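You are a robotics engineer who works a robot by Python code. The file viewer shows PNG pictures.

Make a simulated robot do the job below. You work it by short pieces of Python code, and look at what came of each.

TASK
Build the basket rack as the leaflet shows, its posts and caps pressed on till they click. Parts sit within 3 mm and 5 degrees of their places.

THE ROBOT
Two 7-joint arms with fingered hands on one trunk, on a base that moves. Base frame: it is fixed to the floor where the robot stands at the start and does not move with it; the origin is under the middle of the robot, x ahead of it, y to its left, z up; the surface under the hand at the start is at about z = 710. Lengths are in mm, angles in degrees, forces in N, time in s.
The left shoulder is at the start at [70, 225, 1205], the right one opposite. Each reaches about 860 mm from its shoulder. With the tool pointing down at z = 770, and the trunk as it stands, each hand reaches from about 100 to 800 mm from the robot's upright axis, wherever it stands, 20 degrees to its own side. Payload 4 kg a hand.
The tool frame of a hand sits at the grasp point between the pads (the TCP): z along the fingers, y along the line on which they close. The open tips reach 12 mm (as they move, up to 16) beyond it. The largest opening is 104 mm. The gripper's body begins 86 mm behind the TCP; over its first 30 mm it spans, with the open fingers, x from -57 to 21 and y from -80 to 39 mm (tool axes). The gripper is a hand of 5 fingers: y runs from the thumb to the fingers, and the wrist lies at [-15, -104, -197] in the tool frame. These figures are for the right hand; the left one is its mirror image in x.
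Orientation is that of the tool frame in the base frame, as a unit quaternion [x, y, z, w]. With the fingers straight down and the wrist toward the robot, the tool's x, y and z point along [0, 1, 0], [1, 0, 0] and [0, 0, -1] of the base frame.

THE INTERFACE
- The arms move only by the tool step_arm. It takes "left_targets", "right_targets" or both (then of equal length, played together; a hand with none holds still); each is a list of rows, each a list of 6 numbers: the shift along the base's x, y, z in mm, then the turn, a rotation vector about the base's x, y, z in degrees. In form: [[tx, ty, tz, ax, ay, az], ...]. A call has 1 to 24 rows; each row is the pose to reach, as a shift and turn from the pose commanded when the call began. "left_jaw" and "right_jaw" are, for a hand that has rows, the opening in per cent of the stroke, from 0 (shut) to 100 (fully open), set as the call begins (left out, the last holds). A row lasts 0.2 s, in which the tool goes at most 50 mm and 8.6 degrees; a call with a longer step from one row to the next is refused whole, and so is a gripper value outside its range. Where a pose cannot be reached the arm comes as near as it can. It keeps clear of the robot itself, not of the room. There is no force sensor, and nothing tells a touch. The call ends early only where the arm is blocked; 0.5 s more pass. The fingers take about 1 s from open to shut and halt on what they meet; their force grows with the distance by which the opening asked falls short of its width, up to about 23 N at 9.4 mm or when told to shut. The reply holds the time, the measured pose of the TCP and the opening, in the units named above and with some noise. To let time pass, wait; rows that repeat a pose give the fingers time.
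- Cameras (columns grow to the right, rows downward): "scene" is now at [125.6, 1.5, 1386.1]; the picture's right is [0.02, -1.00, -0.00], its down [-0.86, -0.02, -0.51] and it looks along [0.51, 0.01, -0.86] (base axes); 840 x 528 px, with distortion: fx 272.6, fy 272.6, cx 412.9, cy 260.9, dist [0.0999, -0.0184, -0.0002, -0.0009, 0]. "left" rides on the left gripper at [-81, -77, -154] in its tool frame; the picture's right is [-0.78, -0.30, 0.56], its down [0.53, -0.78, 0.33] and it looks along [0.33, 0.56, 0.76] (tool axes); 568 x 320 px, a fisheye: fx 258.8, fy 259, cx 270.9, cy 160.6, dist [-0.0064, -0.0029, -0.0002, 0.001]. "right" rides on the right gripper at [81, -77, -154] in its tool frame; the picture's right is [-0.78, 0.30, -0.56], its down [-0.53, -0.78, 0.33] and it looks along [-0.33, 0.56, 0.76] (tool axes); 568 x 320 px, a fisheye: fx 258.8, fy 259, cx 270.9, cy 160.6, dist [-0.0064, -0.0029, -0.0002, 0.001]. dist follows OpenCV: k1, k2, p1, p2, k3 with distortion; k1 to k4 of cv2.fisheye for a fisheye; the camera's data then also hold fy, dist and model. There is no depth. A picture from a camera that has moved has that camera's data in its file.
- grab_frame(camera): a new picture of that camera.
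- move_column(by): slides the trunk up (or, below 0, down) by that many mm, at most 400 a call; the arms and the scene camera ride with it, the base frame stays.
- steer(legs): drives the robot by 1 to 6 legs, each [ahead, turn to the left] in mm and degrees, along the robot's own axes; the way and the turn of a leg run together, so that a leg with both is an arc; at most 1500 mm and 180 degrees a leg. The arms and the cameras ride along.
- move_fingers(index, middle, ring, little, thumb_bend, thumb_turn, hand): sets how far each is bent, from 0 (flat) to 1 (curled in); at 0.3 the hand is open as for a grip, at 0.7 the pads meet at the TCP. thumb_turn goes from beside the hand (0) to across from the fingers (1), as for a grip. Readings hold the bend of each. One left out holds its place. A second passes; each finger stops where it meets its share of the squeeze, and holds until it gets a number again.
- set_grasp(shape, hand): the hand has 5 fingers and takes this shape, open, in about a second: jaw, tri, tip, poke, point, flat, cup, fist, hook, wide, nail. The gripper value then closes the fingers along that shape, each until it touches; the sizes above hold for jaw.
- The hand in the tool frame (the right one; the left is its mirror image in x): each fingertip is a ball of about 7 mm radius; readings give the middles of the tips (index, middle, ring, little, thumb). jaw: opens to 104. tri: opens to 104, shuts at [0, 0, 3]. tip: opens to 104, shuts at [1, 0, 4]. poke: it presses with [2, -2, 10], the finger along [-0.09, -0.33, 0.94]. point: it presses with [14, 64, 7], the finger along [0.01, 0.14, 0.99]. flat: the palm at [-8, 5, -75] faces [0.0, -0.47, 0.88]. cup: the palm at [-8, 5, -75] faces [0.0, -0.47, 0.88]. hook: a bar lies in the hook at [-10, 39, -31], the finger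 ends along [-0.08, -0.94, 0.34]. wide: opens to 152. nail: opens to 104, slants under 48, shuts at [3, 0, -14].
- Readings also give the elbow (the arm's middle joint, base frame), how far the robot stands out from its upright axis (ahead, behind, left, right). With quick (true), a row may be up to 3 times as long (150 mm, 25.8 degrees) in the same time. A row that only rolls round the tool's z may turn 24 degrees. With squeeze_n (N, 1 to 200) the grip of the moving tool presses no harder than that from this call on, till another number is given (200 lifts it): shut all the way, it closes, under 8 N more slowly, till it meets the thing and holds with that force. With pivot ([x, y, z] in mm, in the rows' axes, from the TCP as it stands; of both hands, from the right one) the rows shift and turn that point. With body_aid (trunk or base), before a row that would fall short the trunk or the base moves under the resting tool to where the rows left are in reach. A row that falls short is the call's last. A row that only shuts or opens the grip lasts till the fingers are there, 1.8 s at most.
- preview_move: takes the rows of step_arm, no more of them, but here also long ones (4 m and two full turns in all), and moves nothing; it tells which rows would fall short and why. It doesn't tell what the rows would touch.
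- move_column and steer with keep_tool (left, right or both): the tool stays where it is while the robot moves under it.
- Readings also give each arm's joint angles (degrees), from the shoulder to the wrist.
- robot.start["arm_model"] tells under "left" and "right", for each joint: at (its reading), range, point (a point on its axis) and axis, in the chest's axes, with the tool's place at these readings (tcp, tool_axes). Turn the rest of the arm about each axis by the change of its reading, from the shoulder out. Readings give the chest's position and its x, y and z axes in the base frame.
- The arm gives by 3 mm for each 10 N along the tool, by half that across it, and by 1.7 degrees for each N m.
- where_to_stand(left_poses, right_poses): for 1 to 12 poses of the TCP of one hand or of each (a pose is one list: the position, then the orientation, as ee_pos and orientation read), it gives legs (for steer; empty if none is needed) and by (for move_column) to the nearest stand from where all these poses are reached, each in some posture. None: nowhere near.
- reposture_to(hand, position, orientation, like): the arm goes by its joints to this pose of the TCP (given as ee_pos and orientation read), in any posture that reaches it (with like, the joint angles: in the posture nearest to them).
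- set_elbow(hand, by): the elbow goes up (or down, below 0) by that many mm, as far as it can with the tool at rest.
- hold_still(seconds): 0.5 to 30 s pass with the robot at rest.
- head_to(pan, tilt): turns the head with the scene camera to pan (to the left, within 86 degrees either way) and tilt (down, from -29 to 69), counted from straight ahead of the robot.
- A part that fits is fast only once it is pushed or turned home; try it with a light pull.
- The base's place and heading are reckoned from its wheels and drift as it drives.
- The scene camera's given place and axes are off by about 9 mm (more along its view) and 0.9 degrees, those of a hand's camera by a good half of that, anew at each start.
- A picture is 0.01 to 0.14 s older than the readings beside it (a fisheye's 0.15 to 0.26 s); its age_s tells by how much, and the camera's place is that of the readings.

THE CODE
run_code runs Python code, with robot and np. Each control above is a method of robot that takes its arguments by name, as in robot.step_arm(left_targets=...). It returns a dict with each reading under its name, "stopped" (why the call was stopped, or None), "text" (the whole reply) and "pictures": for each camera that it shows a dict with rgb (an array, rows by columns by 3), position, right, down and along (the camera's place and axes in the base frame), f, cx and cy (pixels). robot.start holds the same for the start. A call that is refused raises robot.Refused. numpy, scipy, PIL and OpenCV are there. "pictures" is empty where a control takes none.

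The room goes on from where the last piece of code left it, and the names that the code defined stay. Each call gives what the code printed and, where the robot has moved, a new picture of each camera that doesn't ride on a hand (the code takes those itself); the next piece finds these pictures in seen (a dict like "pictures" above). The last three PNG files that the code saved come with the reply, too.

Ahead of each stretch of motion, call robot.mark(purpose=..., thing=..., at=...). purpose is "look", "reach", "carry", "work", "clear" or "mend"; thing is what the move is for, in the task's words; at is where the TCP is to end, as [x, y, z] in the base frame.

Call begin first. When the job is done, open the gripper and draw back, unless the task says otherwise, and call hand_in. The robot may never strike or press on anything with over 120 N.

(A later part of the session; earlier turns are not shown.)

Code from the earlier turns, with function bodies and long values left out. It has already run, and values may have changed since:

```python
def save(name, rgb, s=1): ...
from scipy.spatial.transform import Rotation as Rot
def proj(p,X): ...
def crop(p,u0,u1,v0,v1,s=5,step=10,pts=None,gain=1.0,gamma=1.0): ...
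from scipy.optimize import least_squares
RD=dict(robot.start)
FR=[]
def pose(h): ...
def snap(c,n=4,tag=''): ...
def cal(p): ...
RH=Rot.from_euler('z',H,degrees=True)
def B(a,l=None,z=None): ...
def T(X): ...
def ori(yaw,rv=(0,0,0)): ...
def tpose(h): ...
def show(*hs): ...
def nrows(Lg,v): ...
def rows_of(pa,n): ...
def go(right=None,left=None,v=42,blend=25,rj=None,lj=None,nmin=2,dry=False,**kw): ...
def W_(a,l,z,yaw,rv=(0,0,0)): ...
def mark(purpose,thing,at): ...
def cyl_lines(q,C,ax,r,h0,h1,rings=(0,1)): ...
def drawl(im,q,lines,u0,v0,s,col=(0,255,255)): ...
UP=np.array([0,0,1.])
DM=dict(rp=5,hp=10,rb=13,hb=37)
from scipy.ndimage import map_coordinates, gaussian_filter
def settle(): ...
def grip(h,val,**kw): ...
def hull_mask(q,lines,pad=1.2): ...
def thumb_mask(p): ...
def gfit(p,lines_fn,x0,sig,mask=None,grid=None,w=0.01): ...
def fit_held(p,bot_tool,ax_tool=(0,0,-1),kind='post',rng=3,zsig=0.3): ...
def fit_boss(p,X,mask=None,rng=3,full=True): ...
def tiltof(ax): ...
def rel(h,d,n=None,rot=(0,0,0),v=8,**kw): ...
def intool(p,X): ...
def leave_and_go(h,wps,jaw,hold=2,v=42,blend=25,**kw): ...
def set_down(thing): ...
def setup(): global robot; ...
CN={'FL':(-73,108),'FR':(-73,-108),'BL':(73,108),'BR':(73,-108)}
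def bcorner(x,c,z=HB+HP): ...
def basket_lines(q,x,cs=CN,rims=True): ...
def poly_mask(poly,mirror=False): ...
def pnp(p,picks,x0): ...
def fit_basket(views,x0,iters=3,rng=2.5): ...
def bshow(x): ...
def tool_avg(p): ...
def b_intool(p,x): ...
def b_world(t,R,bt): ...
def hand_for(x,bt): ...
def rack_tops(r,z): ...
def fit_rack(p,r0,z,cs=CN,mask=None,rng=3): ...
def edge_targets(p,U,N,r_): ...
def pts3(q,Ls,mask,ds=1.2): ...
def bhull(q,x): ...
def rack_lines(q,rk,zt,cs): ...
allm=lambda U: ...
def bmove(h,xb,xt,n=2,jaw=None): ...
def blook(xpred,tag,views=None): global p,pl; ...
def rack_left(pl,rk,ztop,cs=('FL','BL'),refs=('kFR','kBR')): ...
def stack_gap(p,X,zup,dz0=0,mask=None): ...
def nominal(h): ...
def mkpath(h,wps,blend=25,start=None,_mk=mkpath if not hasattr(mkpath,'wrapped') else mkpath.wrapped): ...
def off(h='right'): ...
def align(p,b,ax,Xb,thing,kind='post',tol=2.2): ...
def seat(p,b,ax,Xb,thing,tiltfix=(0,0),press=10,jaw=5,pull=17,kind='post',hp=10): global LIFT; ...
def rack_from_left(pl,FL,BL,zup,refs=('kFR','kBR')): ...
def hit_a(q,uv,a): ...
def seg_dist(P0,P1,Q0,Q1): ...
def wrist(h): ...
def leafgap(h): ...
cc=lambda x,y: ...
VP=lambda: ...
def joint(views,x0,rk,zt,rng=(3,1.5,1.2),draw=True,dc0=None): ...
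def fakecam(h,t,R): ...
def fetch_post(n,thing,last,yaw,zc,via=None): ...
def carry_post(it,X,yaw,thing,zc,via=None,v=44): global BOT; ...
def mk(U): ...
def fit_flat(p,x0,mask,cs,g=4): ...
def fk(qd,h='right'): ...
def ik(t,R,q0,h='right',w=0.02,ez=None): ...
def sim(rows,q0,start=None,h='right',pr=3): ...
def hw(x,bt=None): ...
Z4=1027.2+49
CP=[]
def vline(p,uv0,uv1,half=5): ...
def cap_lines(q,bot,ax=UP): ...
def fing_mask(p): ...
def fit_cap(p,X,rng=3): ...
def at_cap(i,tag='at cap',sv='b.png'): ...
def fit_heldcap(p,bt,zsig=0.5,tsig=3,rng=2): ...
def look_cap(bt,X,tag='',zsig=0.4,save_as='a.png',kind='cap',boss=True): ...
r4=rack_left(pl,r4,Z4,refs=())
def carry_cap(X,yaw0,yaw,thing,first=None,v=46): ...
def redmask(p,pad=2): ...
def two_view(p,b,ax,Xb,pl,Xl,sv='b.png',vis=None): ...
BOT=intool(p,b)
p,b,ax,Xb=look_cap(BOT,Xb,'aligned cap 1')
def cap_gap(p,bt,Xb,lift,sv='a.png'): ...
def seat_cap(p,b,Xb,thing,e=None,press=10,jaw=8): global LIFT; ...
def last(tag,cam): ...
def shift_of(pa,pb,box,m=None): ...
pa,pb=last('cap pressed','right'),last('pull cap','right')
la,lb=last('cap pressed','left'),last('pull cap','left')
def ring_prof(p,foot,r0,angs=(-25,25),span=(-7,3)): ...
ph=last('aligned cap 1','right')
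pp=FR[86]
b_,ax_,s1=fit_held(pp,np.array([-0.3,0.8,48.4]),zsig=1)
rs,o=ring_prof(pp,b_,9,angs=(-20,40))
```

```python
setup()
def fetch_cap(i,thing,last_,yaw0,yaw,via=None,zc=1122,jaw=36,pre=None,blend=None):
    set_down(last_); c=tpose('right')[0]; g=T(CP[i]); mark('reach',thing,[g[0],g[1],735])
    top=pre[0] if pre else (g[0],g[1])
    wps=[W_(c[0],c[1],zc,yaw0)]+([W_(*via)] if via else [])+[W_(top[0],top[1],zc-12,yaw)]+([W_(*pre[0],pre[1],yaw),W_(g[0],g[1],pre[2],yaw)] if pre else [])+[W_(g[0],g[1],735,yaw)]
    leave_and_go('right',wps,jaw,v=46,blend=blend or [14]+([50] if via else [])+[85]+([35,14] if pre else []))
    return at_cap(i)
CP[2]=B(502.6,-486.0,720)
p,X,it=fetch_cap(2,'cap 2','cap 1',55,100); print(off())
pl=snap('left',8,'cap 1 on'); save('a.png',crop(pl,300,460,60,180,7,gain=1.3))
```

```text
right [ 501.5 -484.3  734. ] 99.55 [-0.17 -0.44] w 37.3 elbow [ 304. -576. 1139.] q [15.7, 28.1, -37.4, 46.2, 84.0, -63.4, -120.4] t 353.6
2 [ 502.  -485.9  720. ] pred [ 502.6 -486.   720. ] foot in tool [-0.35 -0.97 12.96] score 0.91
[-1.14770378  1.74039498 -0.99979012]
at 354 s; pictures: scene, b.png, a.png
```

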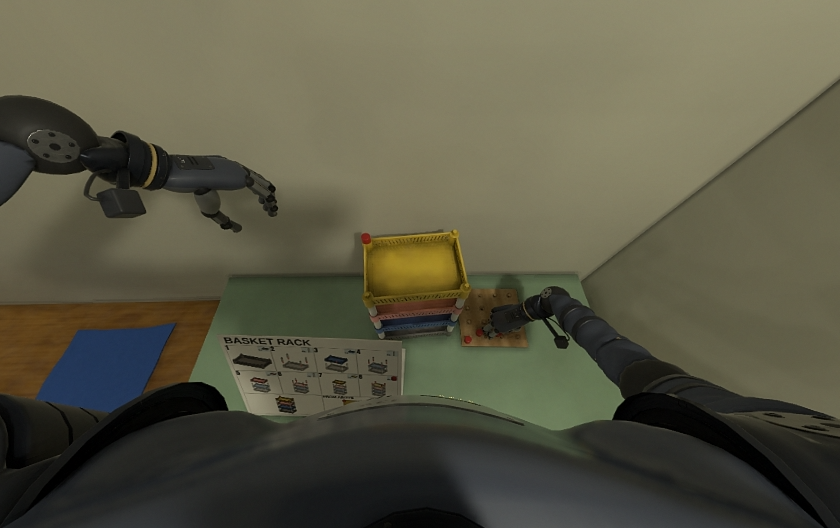

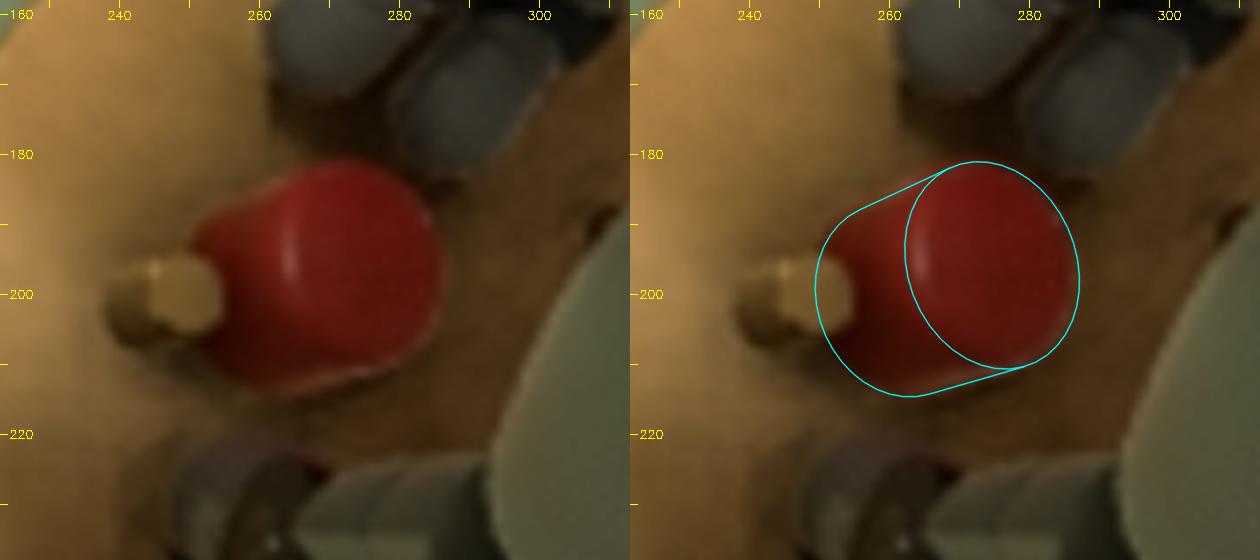

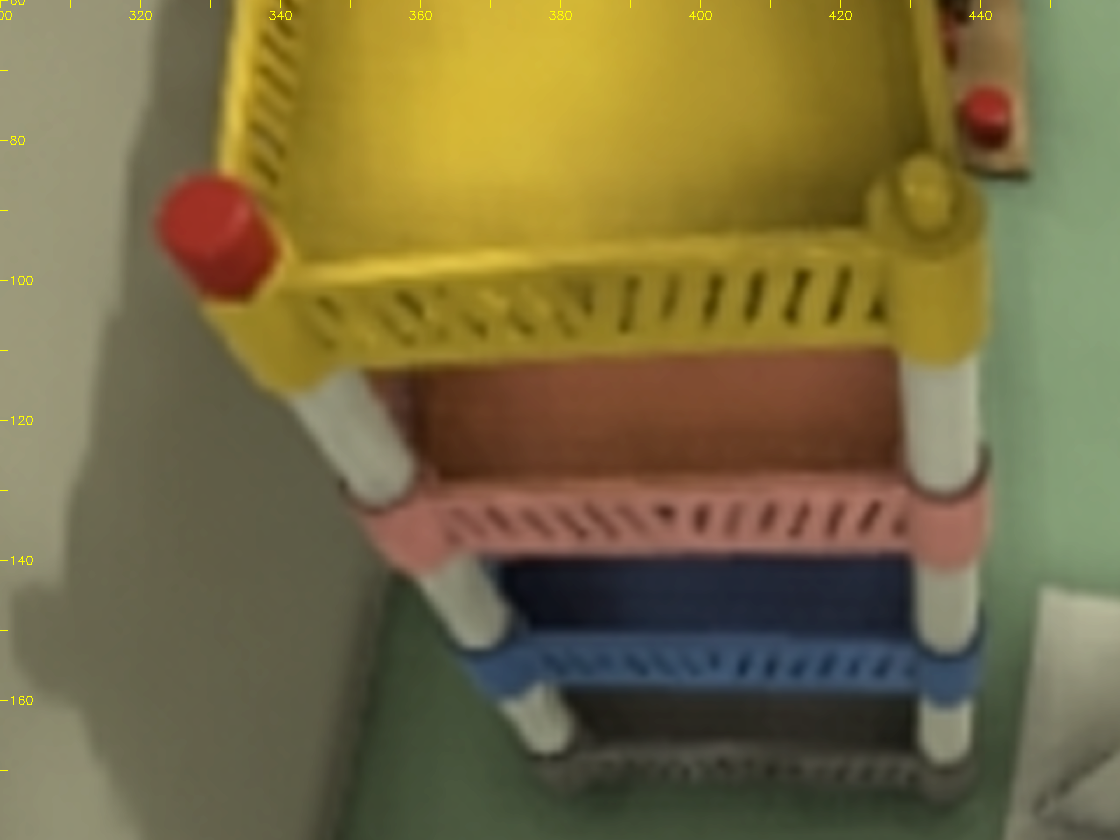

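```python
setup()
def take_cap(it,jaw=12):
    global BOT
    grip('right',jaw); show('right')
    p,b,ax,_=look_cap(it+[-0.5,1.2,0],None,'cap gripped',boss=False,save_as='c.png'); BOT=intool(p,b)
    assert np.linalg.norm(tiltof(ax))<7 and 12<RD['right_gripper_width']<22
    BOT=0.5*BOT+0.5*np.array([-2,1,BOT[2]])
take_cap(it)
r4=rack_left(pl,r4,Z4,cs=('FL',),refs=()) if False else r4
XFL=fit_boss(pl,rack_tops(r4,Z4)['FL'])[0]; print(T(XFL))
p,b,ax,Xb=carry_cap(XFL+B(-1.5,0.8,0),100,82,'cap 2')
pl=snap('left',8,'cap 2 hover'); save('b.png',crop(pl,390,480,40,130,8,gain=1.3)); print(off())
```

```text
right [ 501.5 -484.5  734. ] 99.55 [-0.17 -0.44] w 19.2 elbow [ 304. -576. 1139.] q [15.7, 28.1, -37.3, 46.2, 84.0, -63.4, -120.4] t 354.9
cap gripped foot [ 501.13 -482.55  719.85] in tool [-0.02  2.72 13.09] tilt [-0.6  1.4] 0.93
[ 492.73748819 -111.50786697 1076.2       ]
right [ 490.1 -109.5 1097.3] 82.56 [0.17 0.19] w 15.5 elbow [ 400. -478. 1152.] q [33.7, 9.8, -59.5, 115.8, 44.8, -83.0, -7.8] t 359.7
hover cap 2 foot [ 491.3  -109.45 1084.32] in tool [-0.73  0.81 13.18] tilt [-1.2  0.6] 1.16
  boss [ 493.18 -109.69 1076.2 ] foot-peg top [-1.89  0.25  8.12] 0.94
[0.12837229 2.91875947 1.00620988]
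at 360 s; pictures: scene, c.png, a.png, b.png
```

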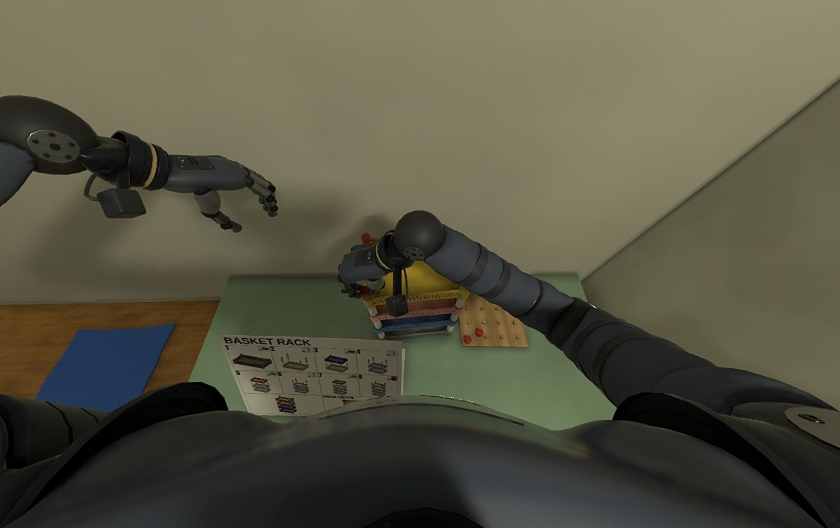

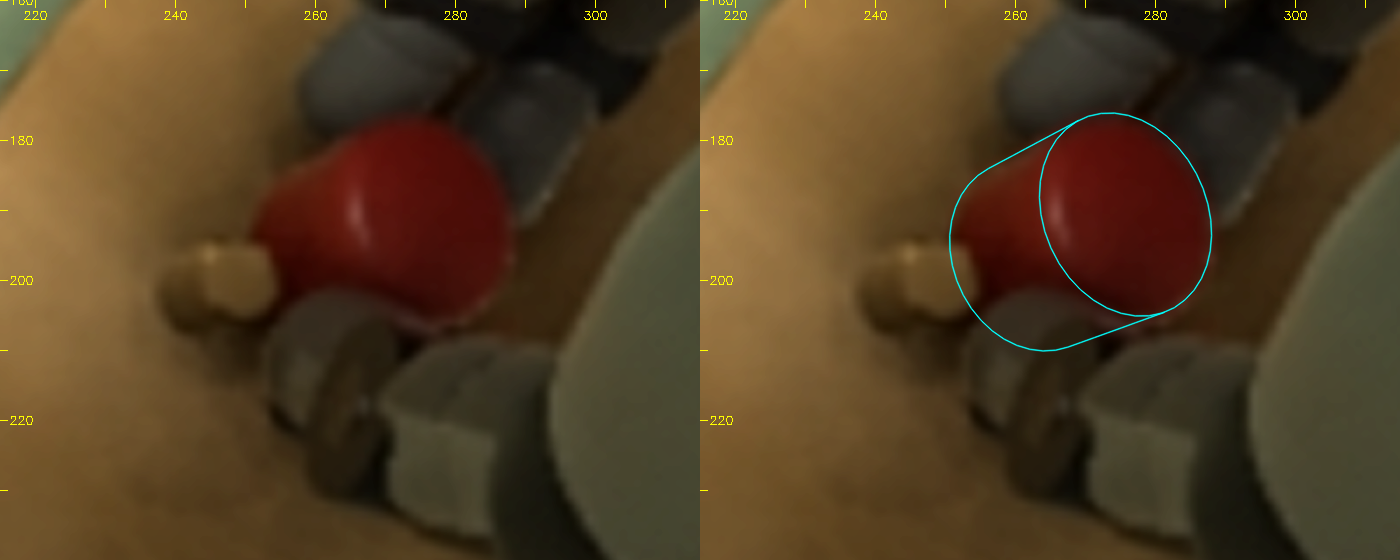

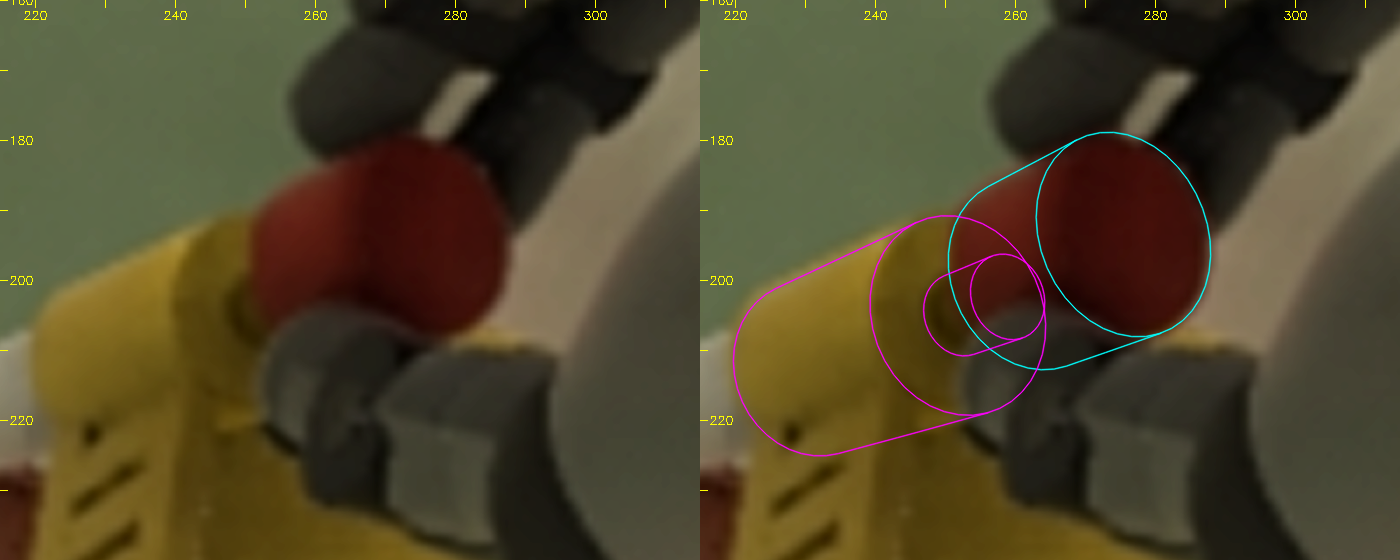

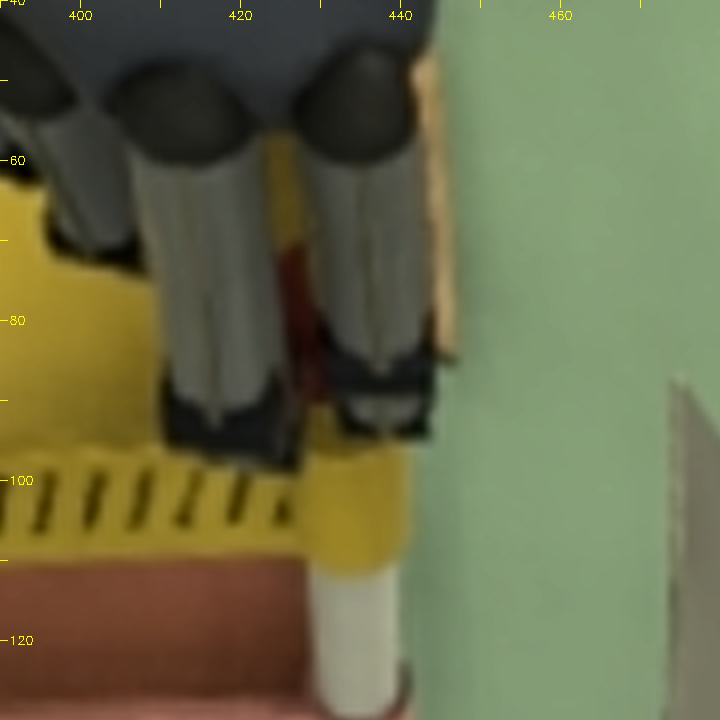

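```python
setup()
def cap_check(bt,angs=(-60,-15)):
    pa,pb=last('cap pressed','right'),last('pull cap','right')
    print('pulled vs pressed: cap',shift_of(pa,pb,(250,292,180,202),redmask(pa,2)),'rim+boss',shift_of(pa,pb,(215,249,185,235)))
    for nm,pp in (('pressed',pa),('pulled',pb)):
        b_,ax_,s1=fit_heldcap(pp,bt,zsig=1.0); rs,o=ring_prof(pp,b_,10.6,angs=angs); print(nm,intool(pp,b_).round(2)); print(np.c_[rs,o.round(0)].T[:3])
BOT=intool(p,b); XFL=Xb.copy()
seat_cap(p,b,Xb,'cap 2',e=[1.4,-0.6,-7.4],press=11); show('right'); cap_check(BOT)
```

```text
lowered: above seat by 1.8 off [-0.3  1.1  2.8]
pressed: above seat by -0.5 w 15.7 off [-0.8  2.4 11.5]
lift 5.9 off [ 1.3  2.7 -0.1]
cap foot [ 491.2 -107.4 1071.8] in tool [ 0.19  0.96 12.69] tilt [ 4.1 -0.3] 1.19 | boss top [ 491.5 -107.9 1073.3] gap -1.57 1.10
right [ 492.8 -108.5 1085. ] 82.67 [0.23 0.41] w 14.7 elbow [ 395. -479. 1150.] q [32.8, 10.3, -60.3, 114.5, 44.1, -81.0, -8.9] t 363.7
pulled vs pressed: cap [-0.93  0.04] rim+boss [-1.19 -0.67]
pressed [-0.3   1.11 12.14]
[[ 8.6  9.1  9.6 10.1 10.6 11.1 11.6 12.1 12.6 13.1 13.6 14.1 14.6 15.1 15.6 16.1 16.6]
 [60.  55.  51.  53.  63.  77.  87.  89.  87.  85.  83.  81.  79.  78.  77.  76.  75. ]
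 [25.  25.  26.  33.  46.  61.  72.  74.  73.  73.  72.  71.  71.  71.  71.  71.  71. ]]
pulled [ 0.19  0.96 12.69]
[[ 8.6  9.1  9.6 10.1 10.6 11.1 11.6 12.1 12.6 13.1 13.6 14.1 14.6 15.1 15.6 16.1 16.6]
 [53.  46.  43.  49.  62.  75.  81.  82.  81.  80.  78.  77.  76.  75.  74.  74.  73. ]
 [23.  21.  22.  32.  47.  60.  67.  68.  68.  68.  68.  68.  68.  69.  69.  69.  69. ]]
at 364 s; pictures: scene, a.png, b.png
```

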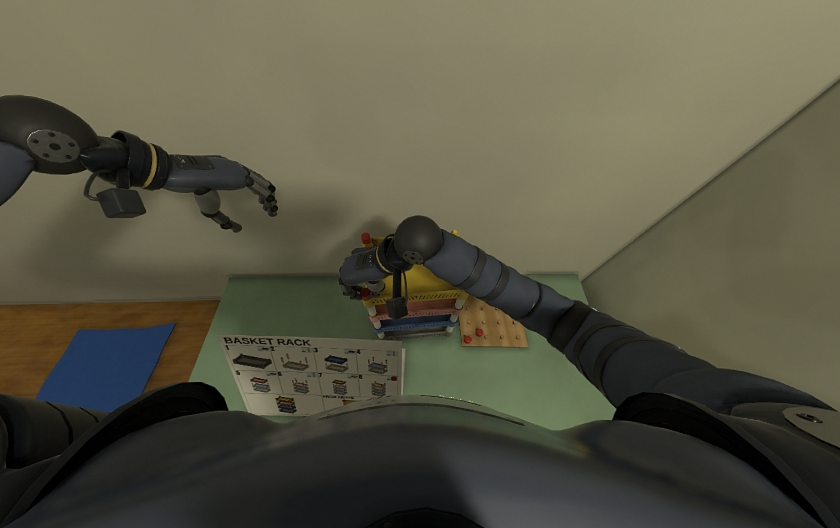

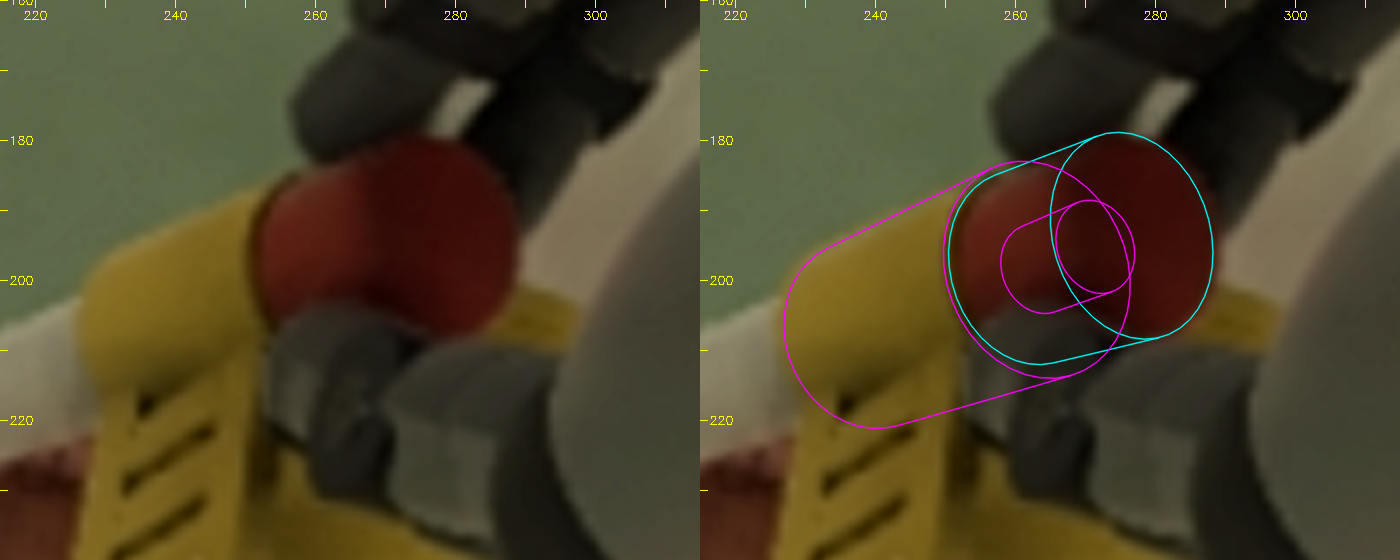

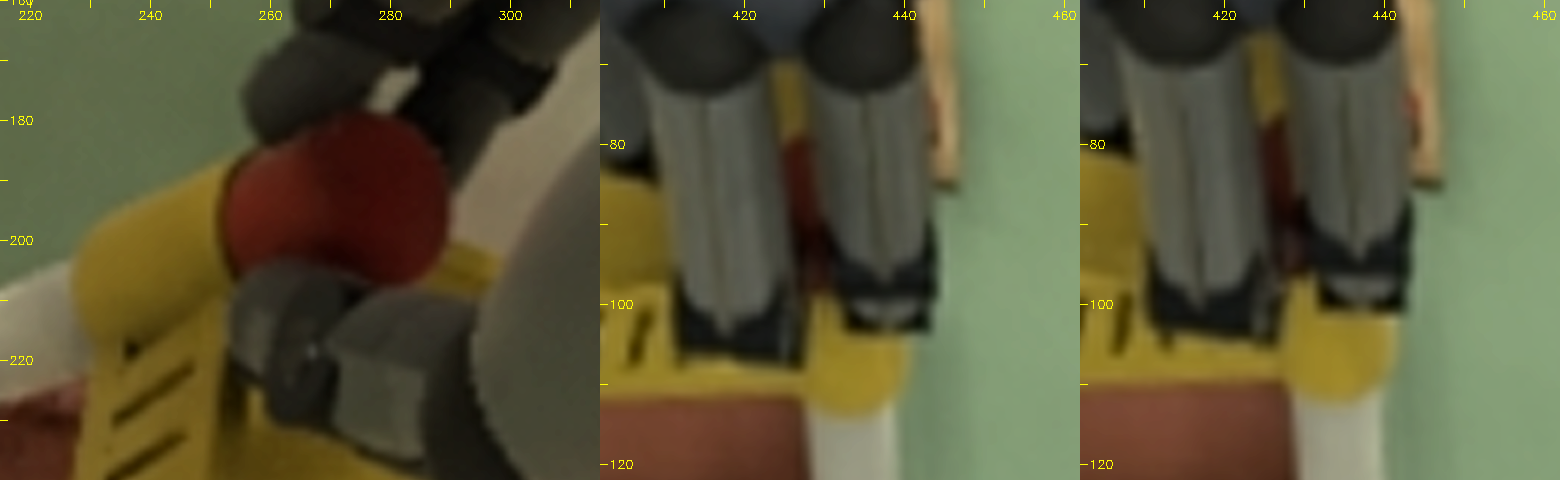

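```python
setup()
def hand_pose_in(pL):
    rd=pL['rd']; return np.array(rd['right_ee_pos']),Rot.from_quat(rd['right_orientation'])
balls=[((10,43,-28),9),((-9,51,-28),9),((12,28,-80),11),((-10,33,-80),11),((-29,27,-84),10),((-46,18,-88),10),((-28,32,-42),9),((-42,22,-50),9)]
ims=[]
for pL,box in ((last('cap 1 aligned','left'),(230,360,0,130)),(last('cap 2 hover','left'),(340,470,0,130))):
    q=cal(pL); t,R=hand_pose_in(pL); im=crop(pL,*box,6,gain=1.5); Ls=[]
    for C,r in balls:
        X=t+R.apply(C); d=X-q['position']; d/=np.linalg.norm(d); a=np.cross(d,[0.3,0.2,1]); a/=np.linalg.norm(a); bb=np.cross(d,a); k=np.linspace(0,2*np.pi,24)[:,None]; Ls.append(X+r*(np.cos(k)*a+np.sin(k)*bb))
    drawl(im,q,Ls,box[0],box[2],6); ims.append(im)
save('a.png',np.hstack(ims))
for yaw in (20,30,35,40,45,55): print(yaw,[round(T(ori(yaw).apply(C))[0]+r) for C,r in balls])
```

```text
20 [46, 60, 33, 45, 45, 43, 49, 44]
30 [41, 58, 29, 45, 48, 49, 51, 49]
35 [38, 56, 27, 44, 49, 51, 51, 51]
40 [36, 54, 25, 43, 49, 53, 52, 53]
45 [32, 51, 22, 41, 50, 55, 51, 54]
55 [25, 46, 17, 38, 49, 58, 50, 56]
at 364 s; pictures: a.png
```

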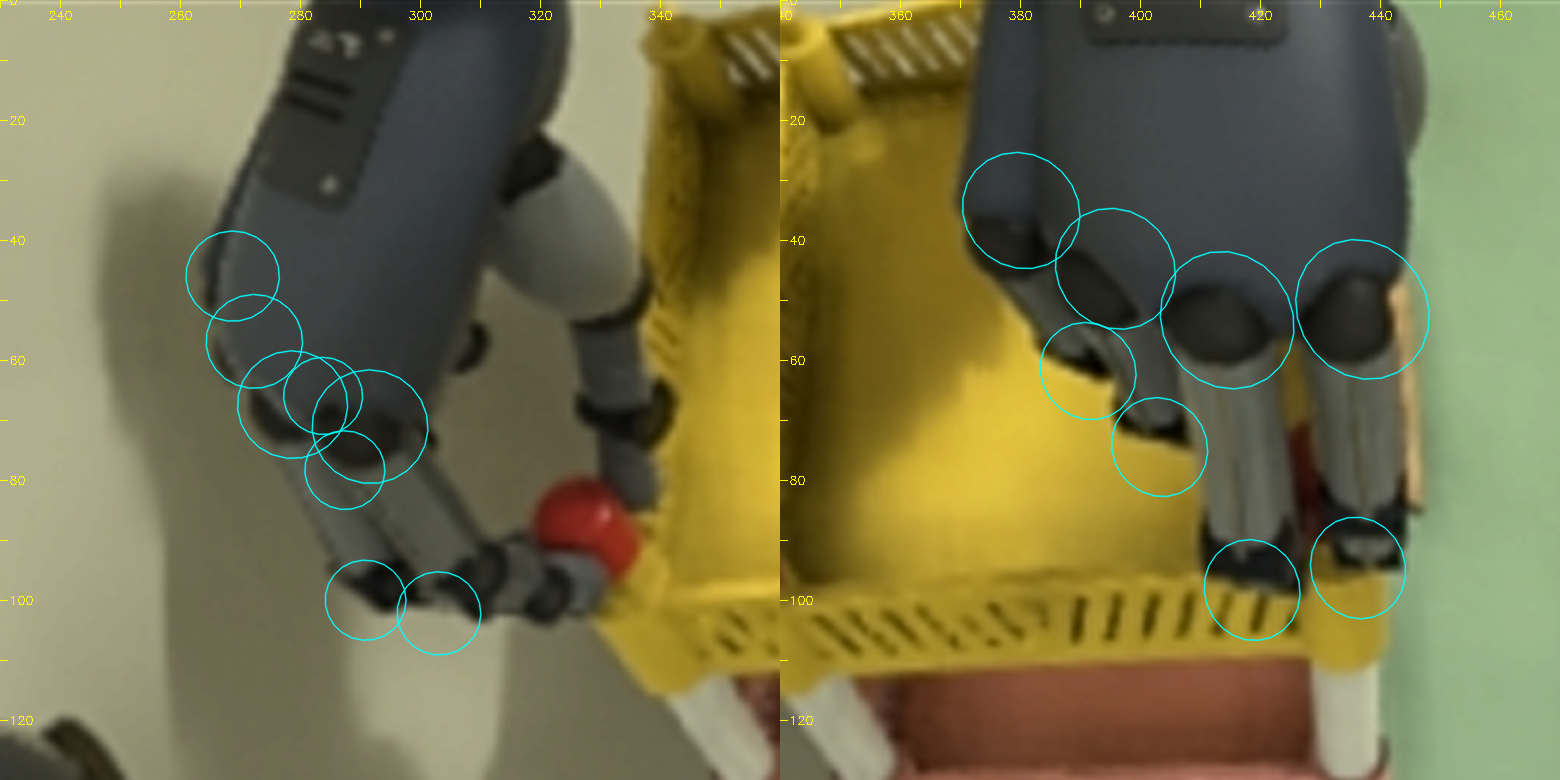

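```python
setup()
c=tpose('right')[0]; g=T(CP[1])
wps=[W_(c[0],c[1],1120,82),W_(g[0]+4,g[1]-4,1112,72),W_(g[0],g[1],850,15),W_(g[0],g[1],735,15)]
rows=go(right=wps,blend=[14,75,40],v=46,dry=True)['right']
qe=sim(rows,RD['right_joint angles'],pr=3)
st=(B(g[0],g[1],735),ori(15))
w2=[W_(g[0],g[1],800,15),W_(615,-425,1128,38),W_(656,-320,1115,38),W_(658,-314,1097,38)]
pa=mkpath('right',w2,[35,70,16],start=st); r2=rows_of(pa,nrows(pa[1][-1],46)); sim(r2,qe,start=st,pr=3)
```

```text
19 rows: every row is in reach
right fingertips at the last pose, as now bent (base frame): [[633.0, -187.0, 730.0], [645.0, -200.0, 731.0], [641.0, -224.0, 800.0], [647.0, -234.0, 805.0], [617.0, -210.0, 731.0]]
0 [ 493. -108. 1097.] q [ 34.  10. -60. 115.  45. -83.  -8.] err 0.0 elbow [ 402. -476. 1155.]
3 [ 499. -198. 1118.] q [ 32.  23. -51. 126.  53. -85.  -9.] err 0.0 elbow [ 382. -551. 1165.]
6 [ 505. -333. 1114.] q [ 22.  46. -35. 131.  68. -77. -20.] err 0.0 elbow [ 308. -665. 1208.]
9 [ 509. -429. 1055.] q [  0.  60. -22. 127.  67. -58. -23.] err 0.0 elbow [ 222. -714. 1250.]
12 [ 507. -427.  937.] q [-15.  42. -20. 118.  34. -49.  -4.] err 0.0 elbow [ 159. -646. 1175.]
15 [ 506. -426.  811.] q [-18.  22. -17.  96.  13. -35.   4.] err 0.0 elbow [ 131. -548. 1122.]
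18 [ 506. -426.  735.] q [-12.  19. -21.  76.  14. -22.   1.] err 0.0 elbow [ 162. -530. 1110.]
0 [ 505. -429.  747.] q [-13.  20. -21.  80.  14. -24.   1.] err 0.0 elbow [ 155. -535. 1112.]
3 [ 523. -428.  855.] q [-15.  27. -19. 103.  18. -42.   3.] err 0.0 elbow [ 146. -575. 1131.]
6 [ 567. -427.  984.] q [ -4.  37. -18. 118.  33. -61.   0.] err 0.0 elbow [ 204. -625. 1153.]
9 [ 614. -413. 1110.] q [ 17.  39. -19. 121.  49. -80.  -2.] err 0.0 elbow [ 300. -636. 1177.]
12 [ 657. -318. 1108.] q [ 29.  25. -31. 112.  39. -83.   3.] err 0.0 elbow [ 367. -565. 1162.]
13 [ 658. -314. 1097.] q [ 28.  24. -32. 111.  37. -82.   2.] err 0.0 elbow [ 364. -562. 1159.]
at 364 s; pictures: scene
```

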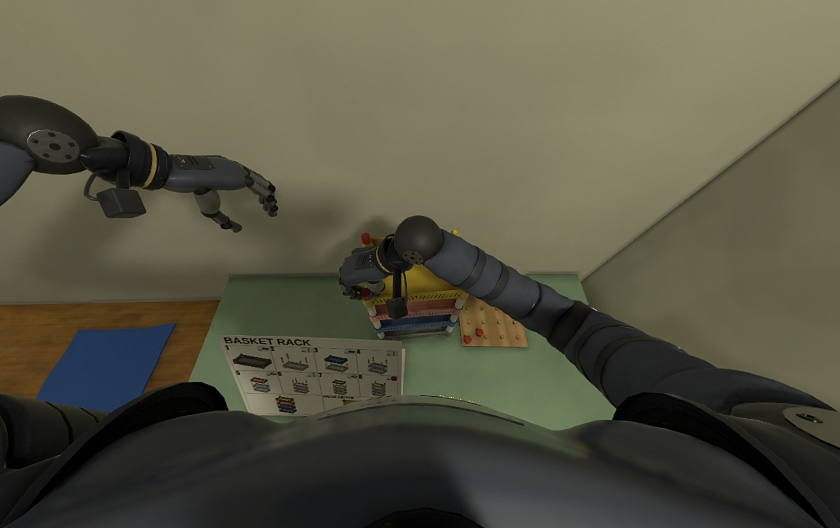

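```python
setup()
CP[1]=B(504.0,-428.8,720)
set_down('cap 2'); c=tpose('right')[0]; g=T(CP[1]); mark('reach','cap 3',[g[0],g[1],735])
wps=[W_(c[0],c[1],1120,82),W_(g[0]+4,g[1]-4,1112,72),W_(g[0],g[1],850,15),W_(g[0],g[1],735.3,15)]
leave_and_go('right',wps,36,v=46,blend=[14,75,40])
p,X,it=at_cap(1); print(off())
pl=snap('left',8,'cap 2 on'); save('a.png',crop(pl,300,460,0,180,6,gain=1.3))
```

```text
right [ 503.8 -428.   735.7] 14.78 [-0.24  0.1 ] w 40.2 elbow [ 163. -542. 1111.] q [-11.9, 20.7, -23.1, 77.5, 12.6, -22.2, 5.4] t 370.4
1 [ 502.2 -424.6  720. ] pred [ 504.  -428.8  720. ] foot in tool [ 3.71 -0.26 15.36] score 0.84
[-0.22719727  0.83739567  0.40020988]
at 370 s; pictures: scene, b.png, a.png
```

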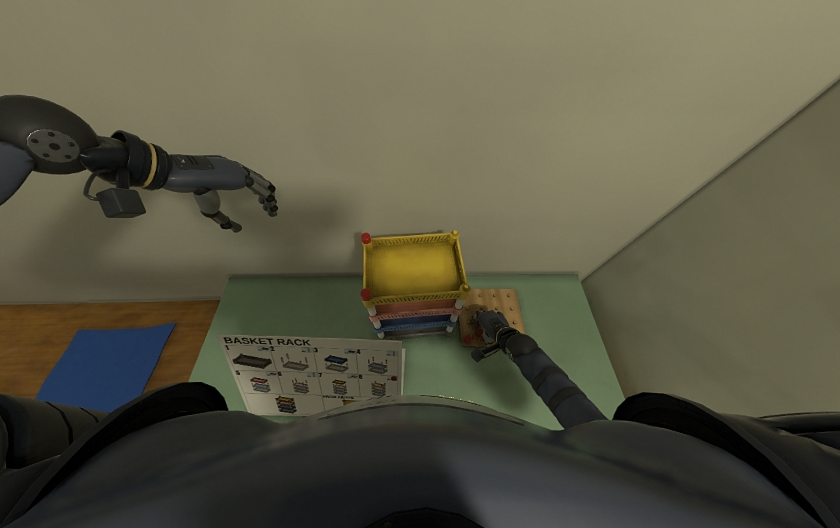

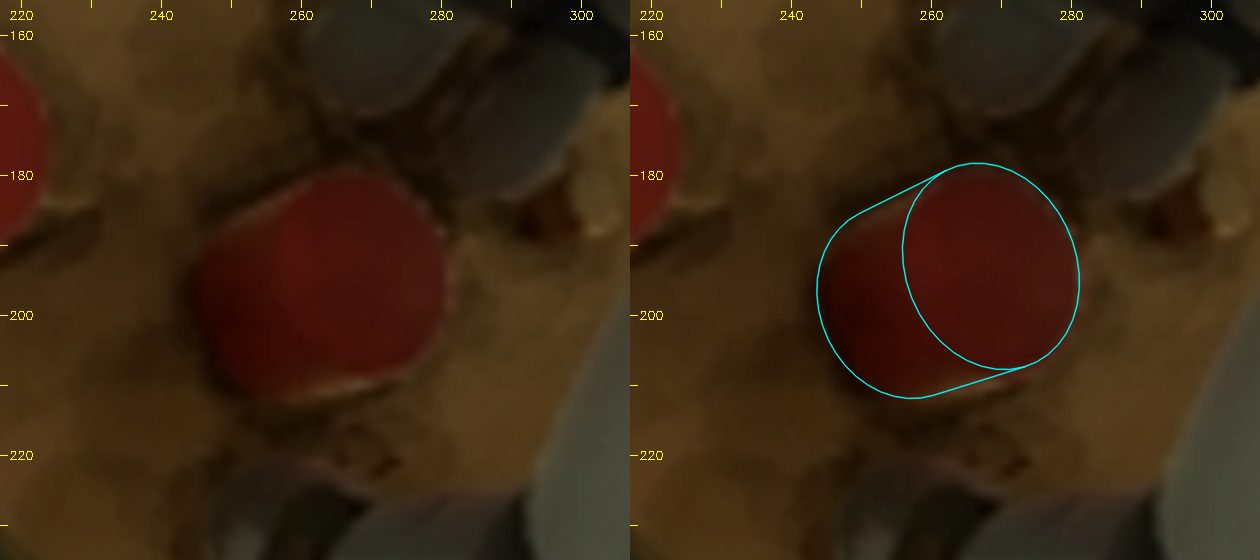

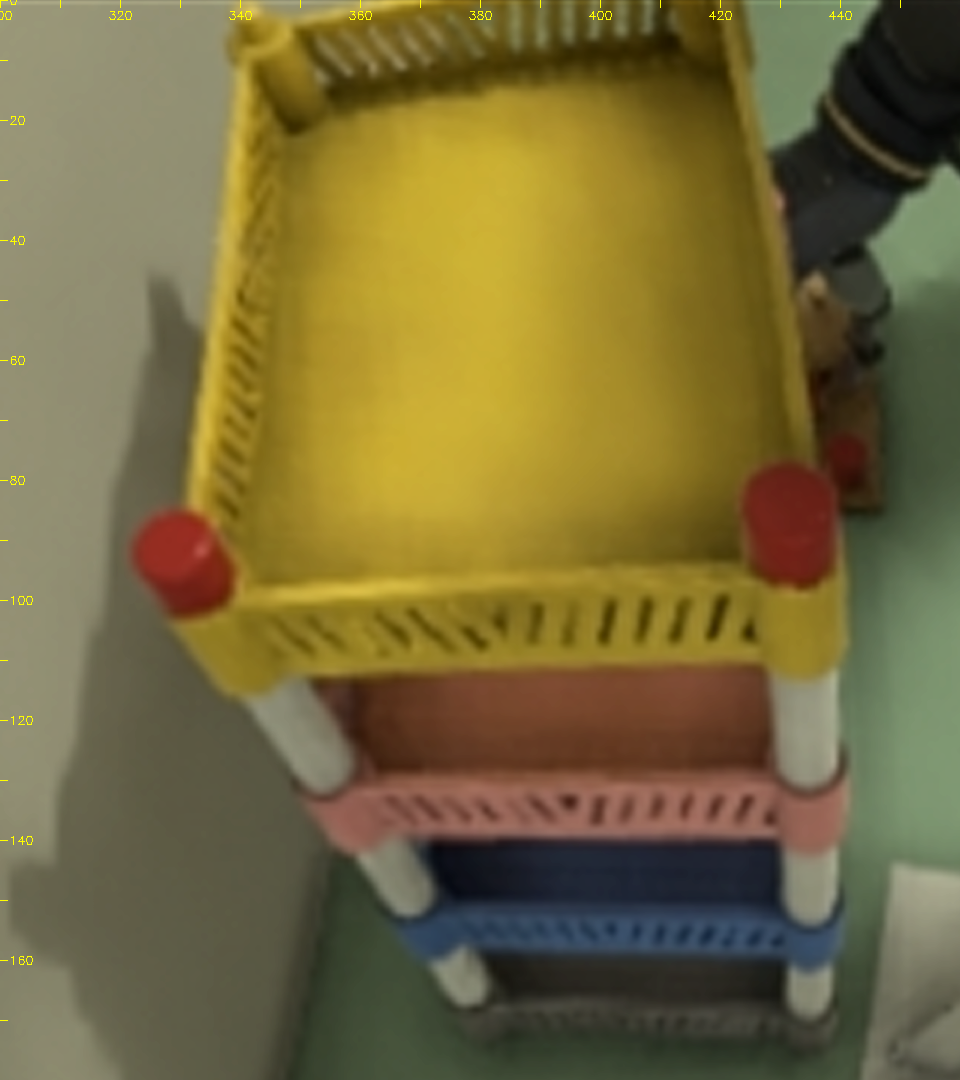

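```python
setup()
def centre(it,target=(-0.6,0.2,13.8),jaw=28):
    e=it-np.array(target); d=pose('right')[1].apply(e); print('centring by',T(d).round(1))
    robot.step_arm(right_targets=[list(np.r_[d,0,0,0].round(2))]*2,right_jaw=jaw); return np.array(target,float)
it=centre(it); take_cap(it)
def carry_cap2(X,yaw,thing,lead,blend,v=46):
    Rt=ori(yaw); g=T(X-Rt.apply([BOT[0],BOT[1],0])); zh=T(X)[2]+BOT[2]+7
    c=T(lead[-1][0]); d=np.r_[c[:2]-g[:2],0]; d/=np.linalg.norm(d)
    wps=lead+[W_(g[0]+6*d[0],g[1]+6*d[1],zh+18,yaw),W_(g[0],g[1],zh,yaw)]
    mark('carry',thing,[g[0],g[1],zh]); go(right=wps,blend=blend+[16],v=v); settle(); show('right')
    return look_cap(BOT,X,'hover '+thing)
r4=rack_left(last('before cap 1','left'),r4,Z4,refs=())
c=tpose('right')[0]
p,b,ax,Xb=carry_cap2(rack_tops(r4,Z4)['BR']+B(-1,0,0),38,'cap 3',[W_(c[0],c[1],800,15),W_(615,-425,1128,38)],[35,65]); print(off())
```

```text
centring by [-1.5  4.1 -1.5]
right [ 500.8 -423.1  733.6] 14.78 [-0.24  0.1 ] w 17.9 elbow [ 162. -534. 1109.] q [-12.1, 19.7, -22.9, 77.0, 11.6, -22.0, 5.4] t 372.4
cap gripped foot [ 503.71 -426.31  719.66] in tool [-2.68  1.09 13.85] tilt [-0.5 -0.5] 0.87
rack by left cam [ 576.03 -213.85    4.82] 1.00
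right [ 652.3 -314.  1098.1] 37.95 [-0.23 -0.11] w 15.1 elbow [ 365. -569. 1160.] q [28.2, 25.3, -32.9, 112.2, 37.9, -81.9, 4.1] t 376.3
hover cap 3 foot [ 656.76 -317.78 1083.79] in tool [-5.15  0.54 13.92] tilt [2.1 3. ] 1.25
  boss [ 655.06 -314.13 1076.2 ] foot-peg top [ 1.7  -3.66  7.59] 0.77
[-2.30630377  0.11396759  1.05220988]
at 376 s; pictures: scene, c.png, a.png
```

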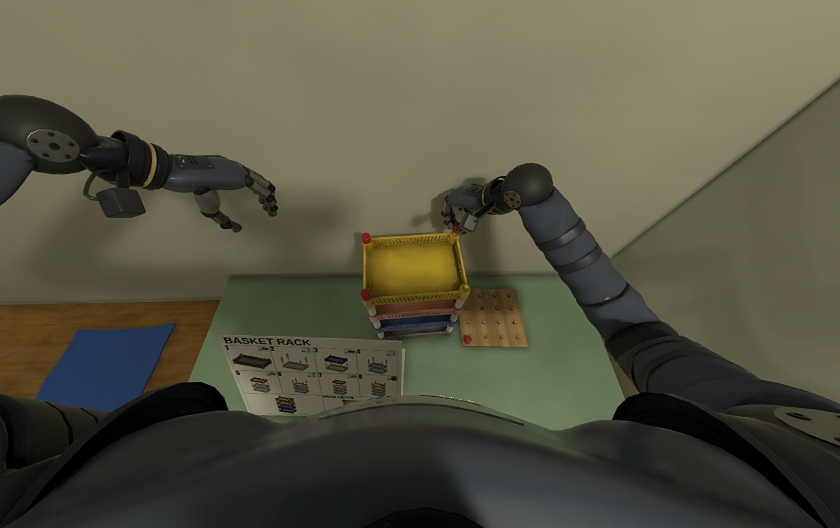

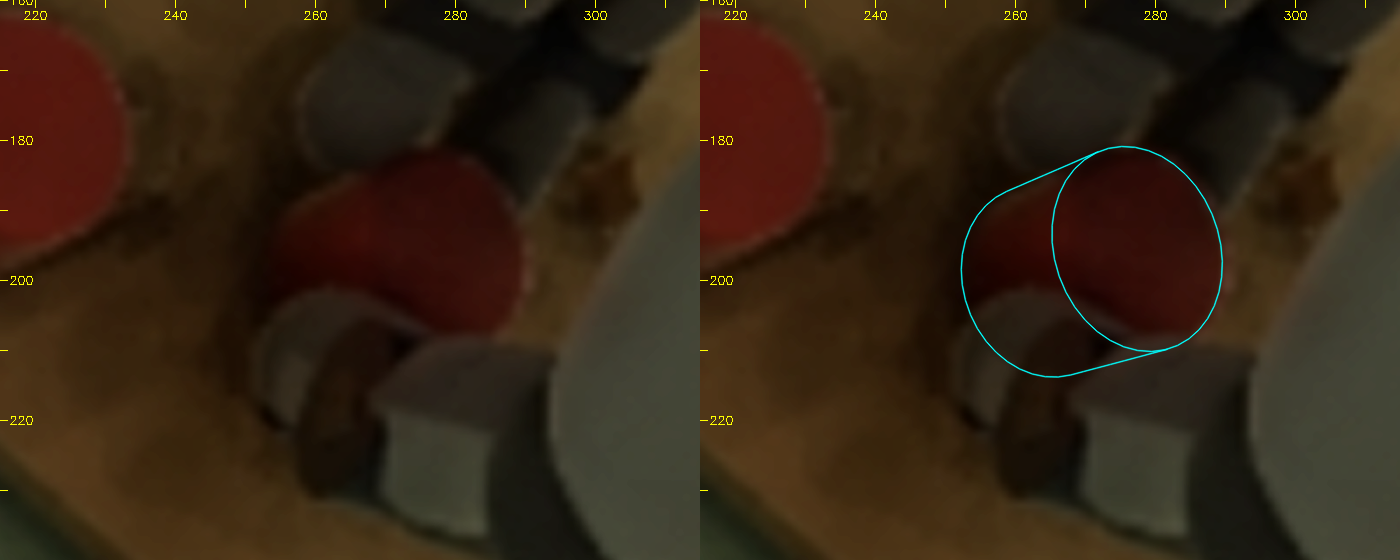

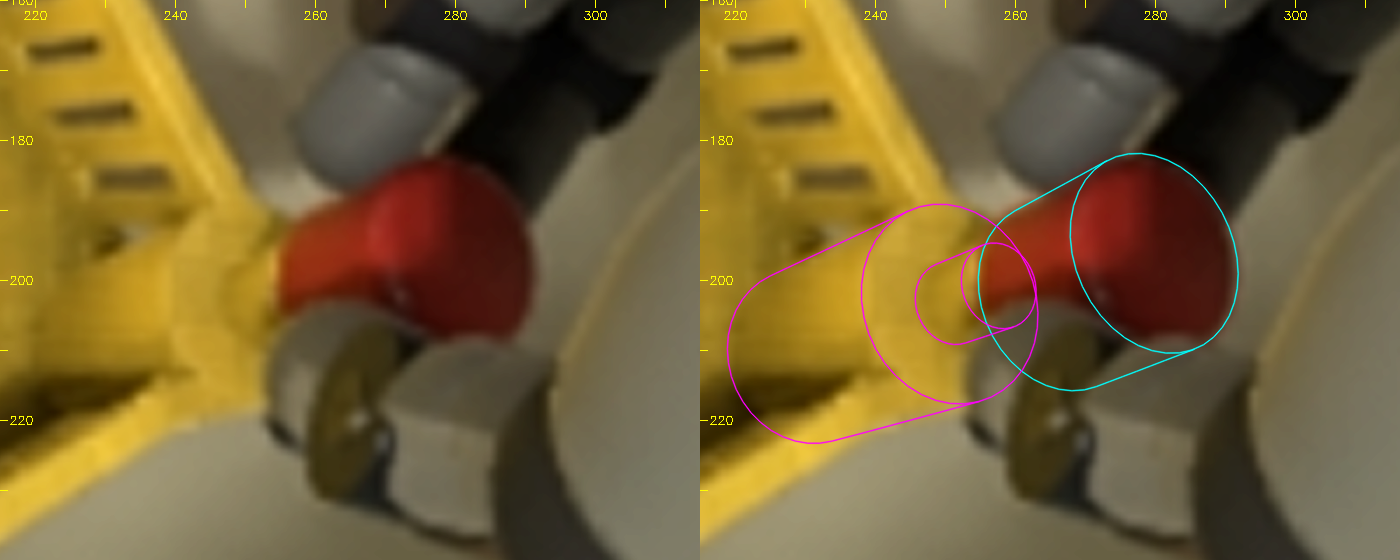

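```python
setup()
print(RD['right_fingertips'])
BOT=intool(p,b)
e=np.array([-1.5,3.6,-3.0]); e[:2]+=0.6*off()[:2]; mark('carry','cap 3',tpose('right')[0]+e)
rel('right',e,n=2); settle(); show('right')
p,b,ax,Xb=look_cap(BOT,Xb,'aligned cap 3'); print(off(),RD['right_fingertips'])
```

```text
[[7.8, 11.3, 2.8], [-8.6, 14.2, 4.1], [-25.0, -3.8, -65.9], [-36.6, -6.0, -70.8], [-0.4, -13.4, 3.2]]
right [ 650.  -308.3 1093.2] 37.84 [-0.23 -0.11] w 16.0 elbow [ 366. -565. 1159.] q [27.9, 24.8, -33.5, 112.1, 37.0, -81.6, 4.5] t 377.6
aligned cap 3 foot [ 655.02 -311.98 1079.13] in tool [-5.2   0.57 14.01] tilt [0.2 2.4] 1.23
  boss [ 660.84 -313.89 1076.2 ] foot-peg top [-5.83  1.91  2.93] 0.76
[-1.71165105  2.15583148 -0.84779012] [[7.8, 11.3, 2.8], [-8.6, 14.2, 4.1], [-25.0, -3.8, -65.9], [-36.6, -6.0, -70.8], [0.9, -14.0, 1.3]]
at 378 s; pictures: scene, a.png
```

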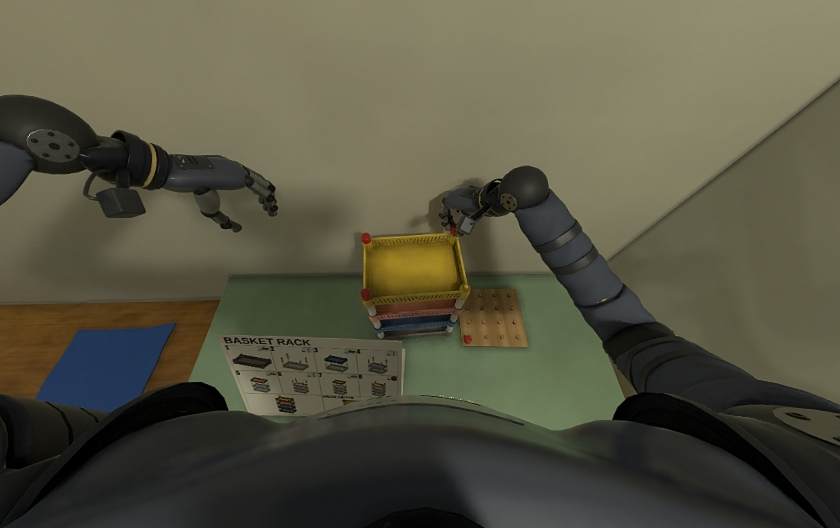

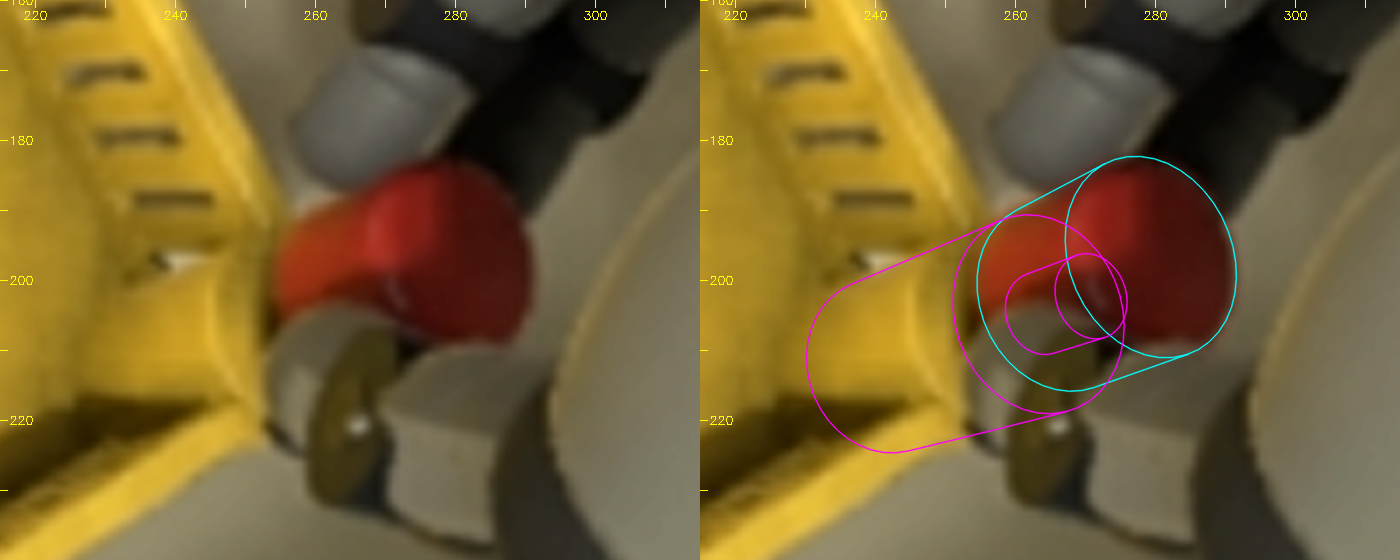

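```python
setup()
def fit_corner(p,X,c,b,ax,rng=2.4,sv='a.png',yaw=None):
    q=cal(p); yaw=r4[2] if yaw is None else yaw; Rz=RH*Rot.from_euler('z',yaw,degrees=True); sx,sy=np.sign(CN[c]); t=np.linspace(14,70,10)[:,None]
    def L(x):
        top=np.array([x[0],x[1],X[2]]); Ls=cyl_lines(q,top,UP,DM['rb'],-10.5-34,-10.5,rings=(1,))
        for o in (3.6,8.0):
            Ls.append(top+Rz.apply(np.array([sx*o,0,-10.5])+t*[0,-sy,0])); Ls.append(top+Rz.apply(np.array([0,sy*o,-10.5])+t*[-sx,0,0]))
        return Ls
    hm=hull_mask(q,cap_lines(q,b,ax),2.0); tm=thumb_mask(p)
    def yel(U):
        im=gaussian_filter(p['rgb'].astype(float),(1.5,1.5,0)); v=im[U[:,1].round().astype(int).clip(0,319),U[:,0].round().astype(int).clip(0,567)]; return v[:,2]<0.72*v[:,0]
    x,s_=gfit(p,L,X[:2],[4,4],lambda U:hm(U)&tm(U)&yel(U)&(U[:,0]<256),grid=((0,1),rng,0.4)); Xb=np.r_[x,X[2]]
    im=crop(p,200,300,150,240,7,gain=1.4); raw=im.copy(); drawl(im,q,cap_lines(q,b,ax),200,150,7); drawl(im,q,L(x),200,150,7,(255,0,255)); save(sv,np.hstack([raw,im]))
    print('boss',T(Xb).round(2),'foot-peg top',T(b-Xb).round(2),'%.2f'%s_); return Xb
ph=last('hover cap 3','right'); bh,axh,_=fit_heldcap(ph,BOT); X0=fit_corner(ph,B(655.5,-314.1,Z4),'BR',bh,axh,sv='b.png')
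Xb=fit_corner(p,X0,'BR',b,ax)
```

```text
boss [ 654.39 -312.52 1076.2 ] foot-peg top [ 2.51 -5.39  7.45] 1.28
boss [ 653.82 -311.78 1076.2 ] foot-peg top [ 1.19 -0.2   2.93] 1.32
at 378 s; pictures: b.png, a.png
```

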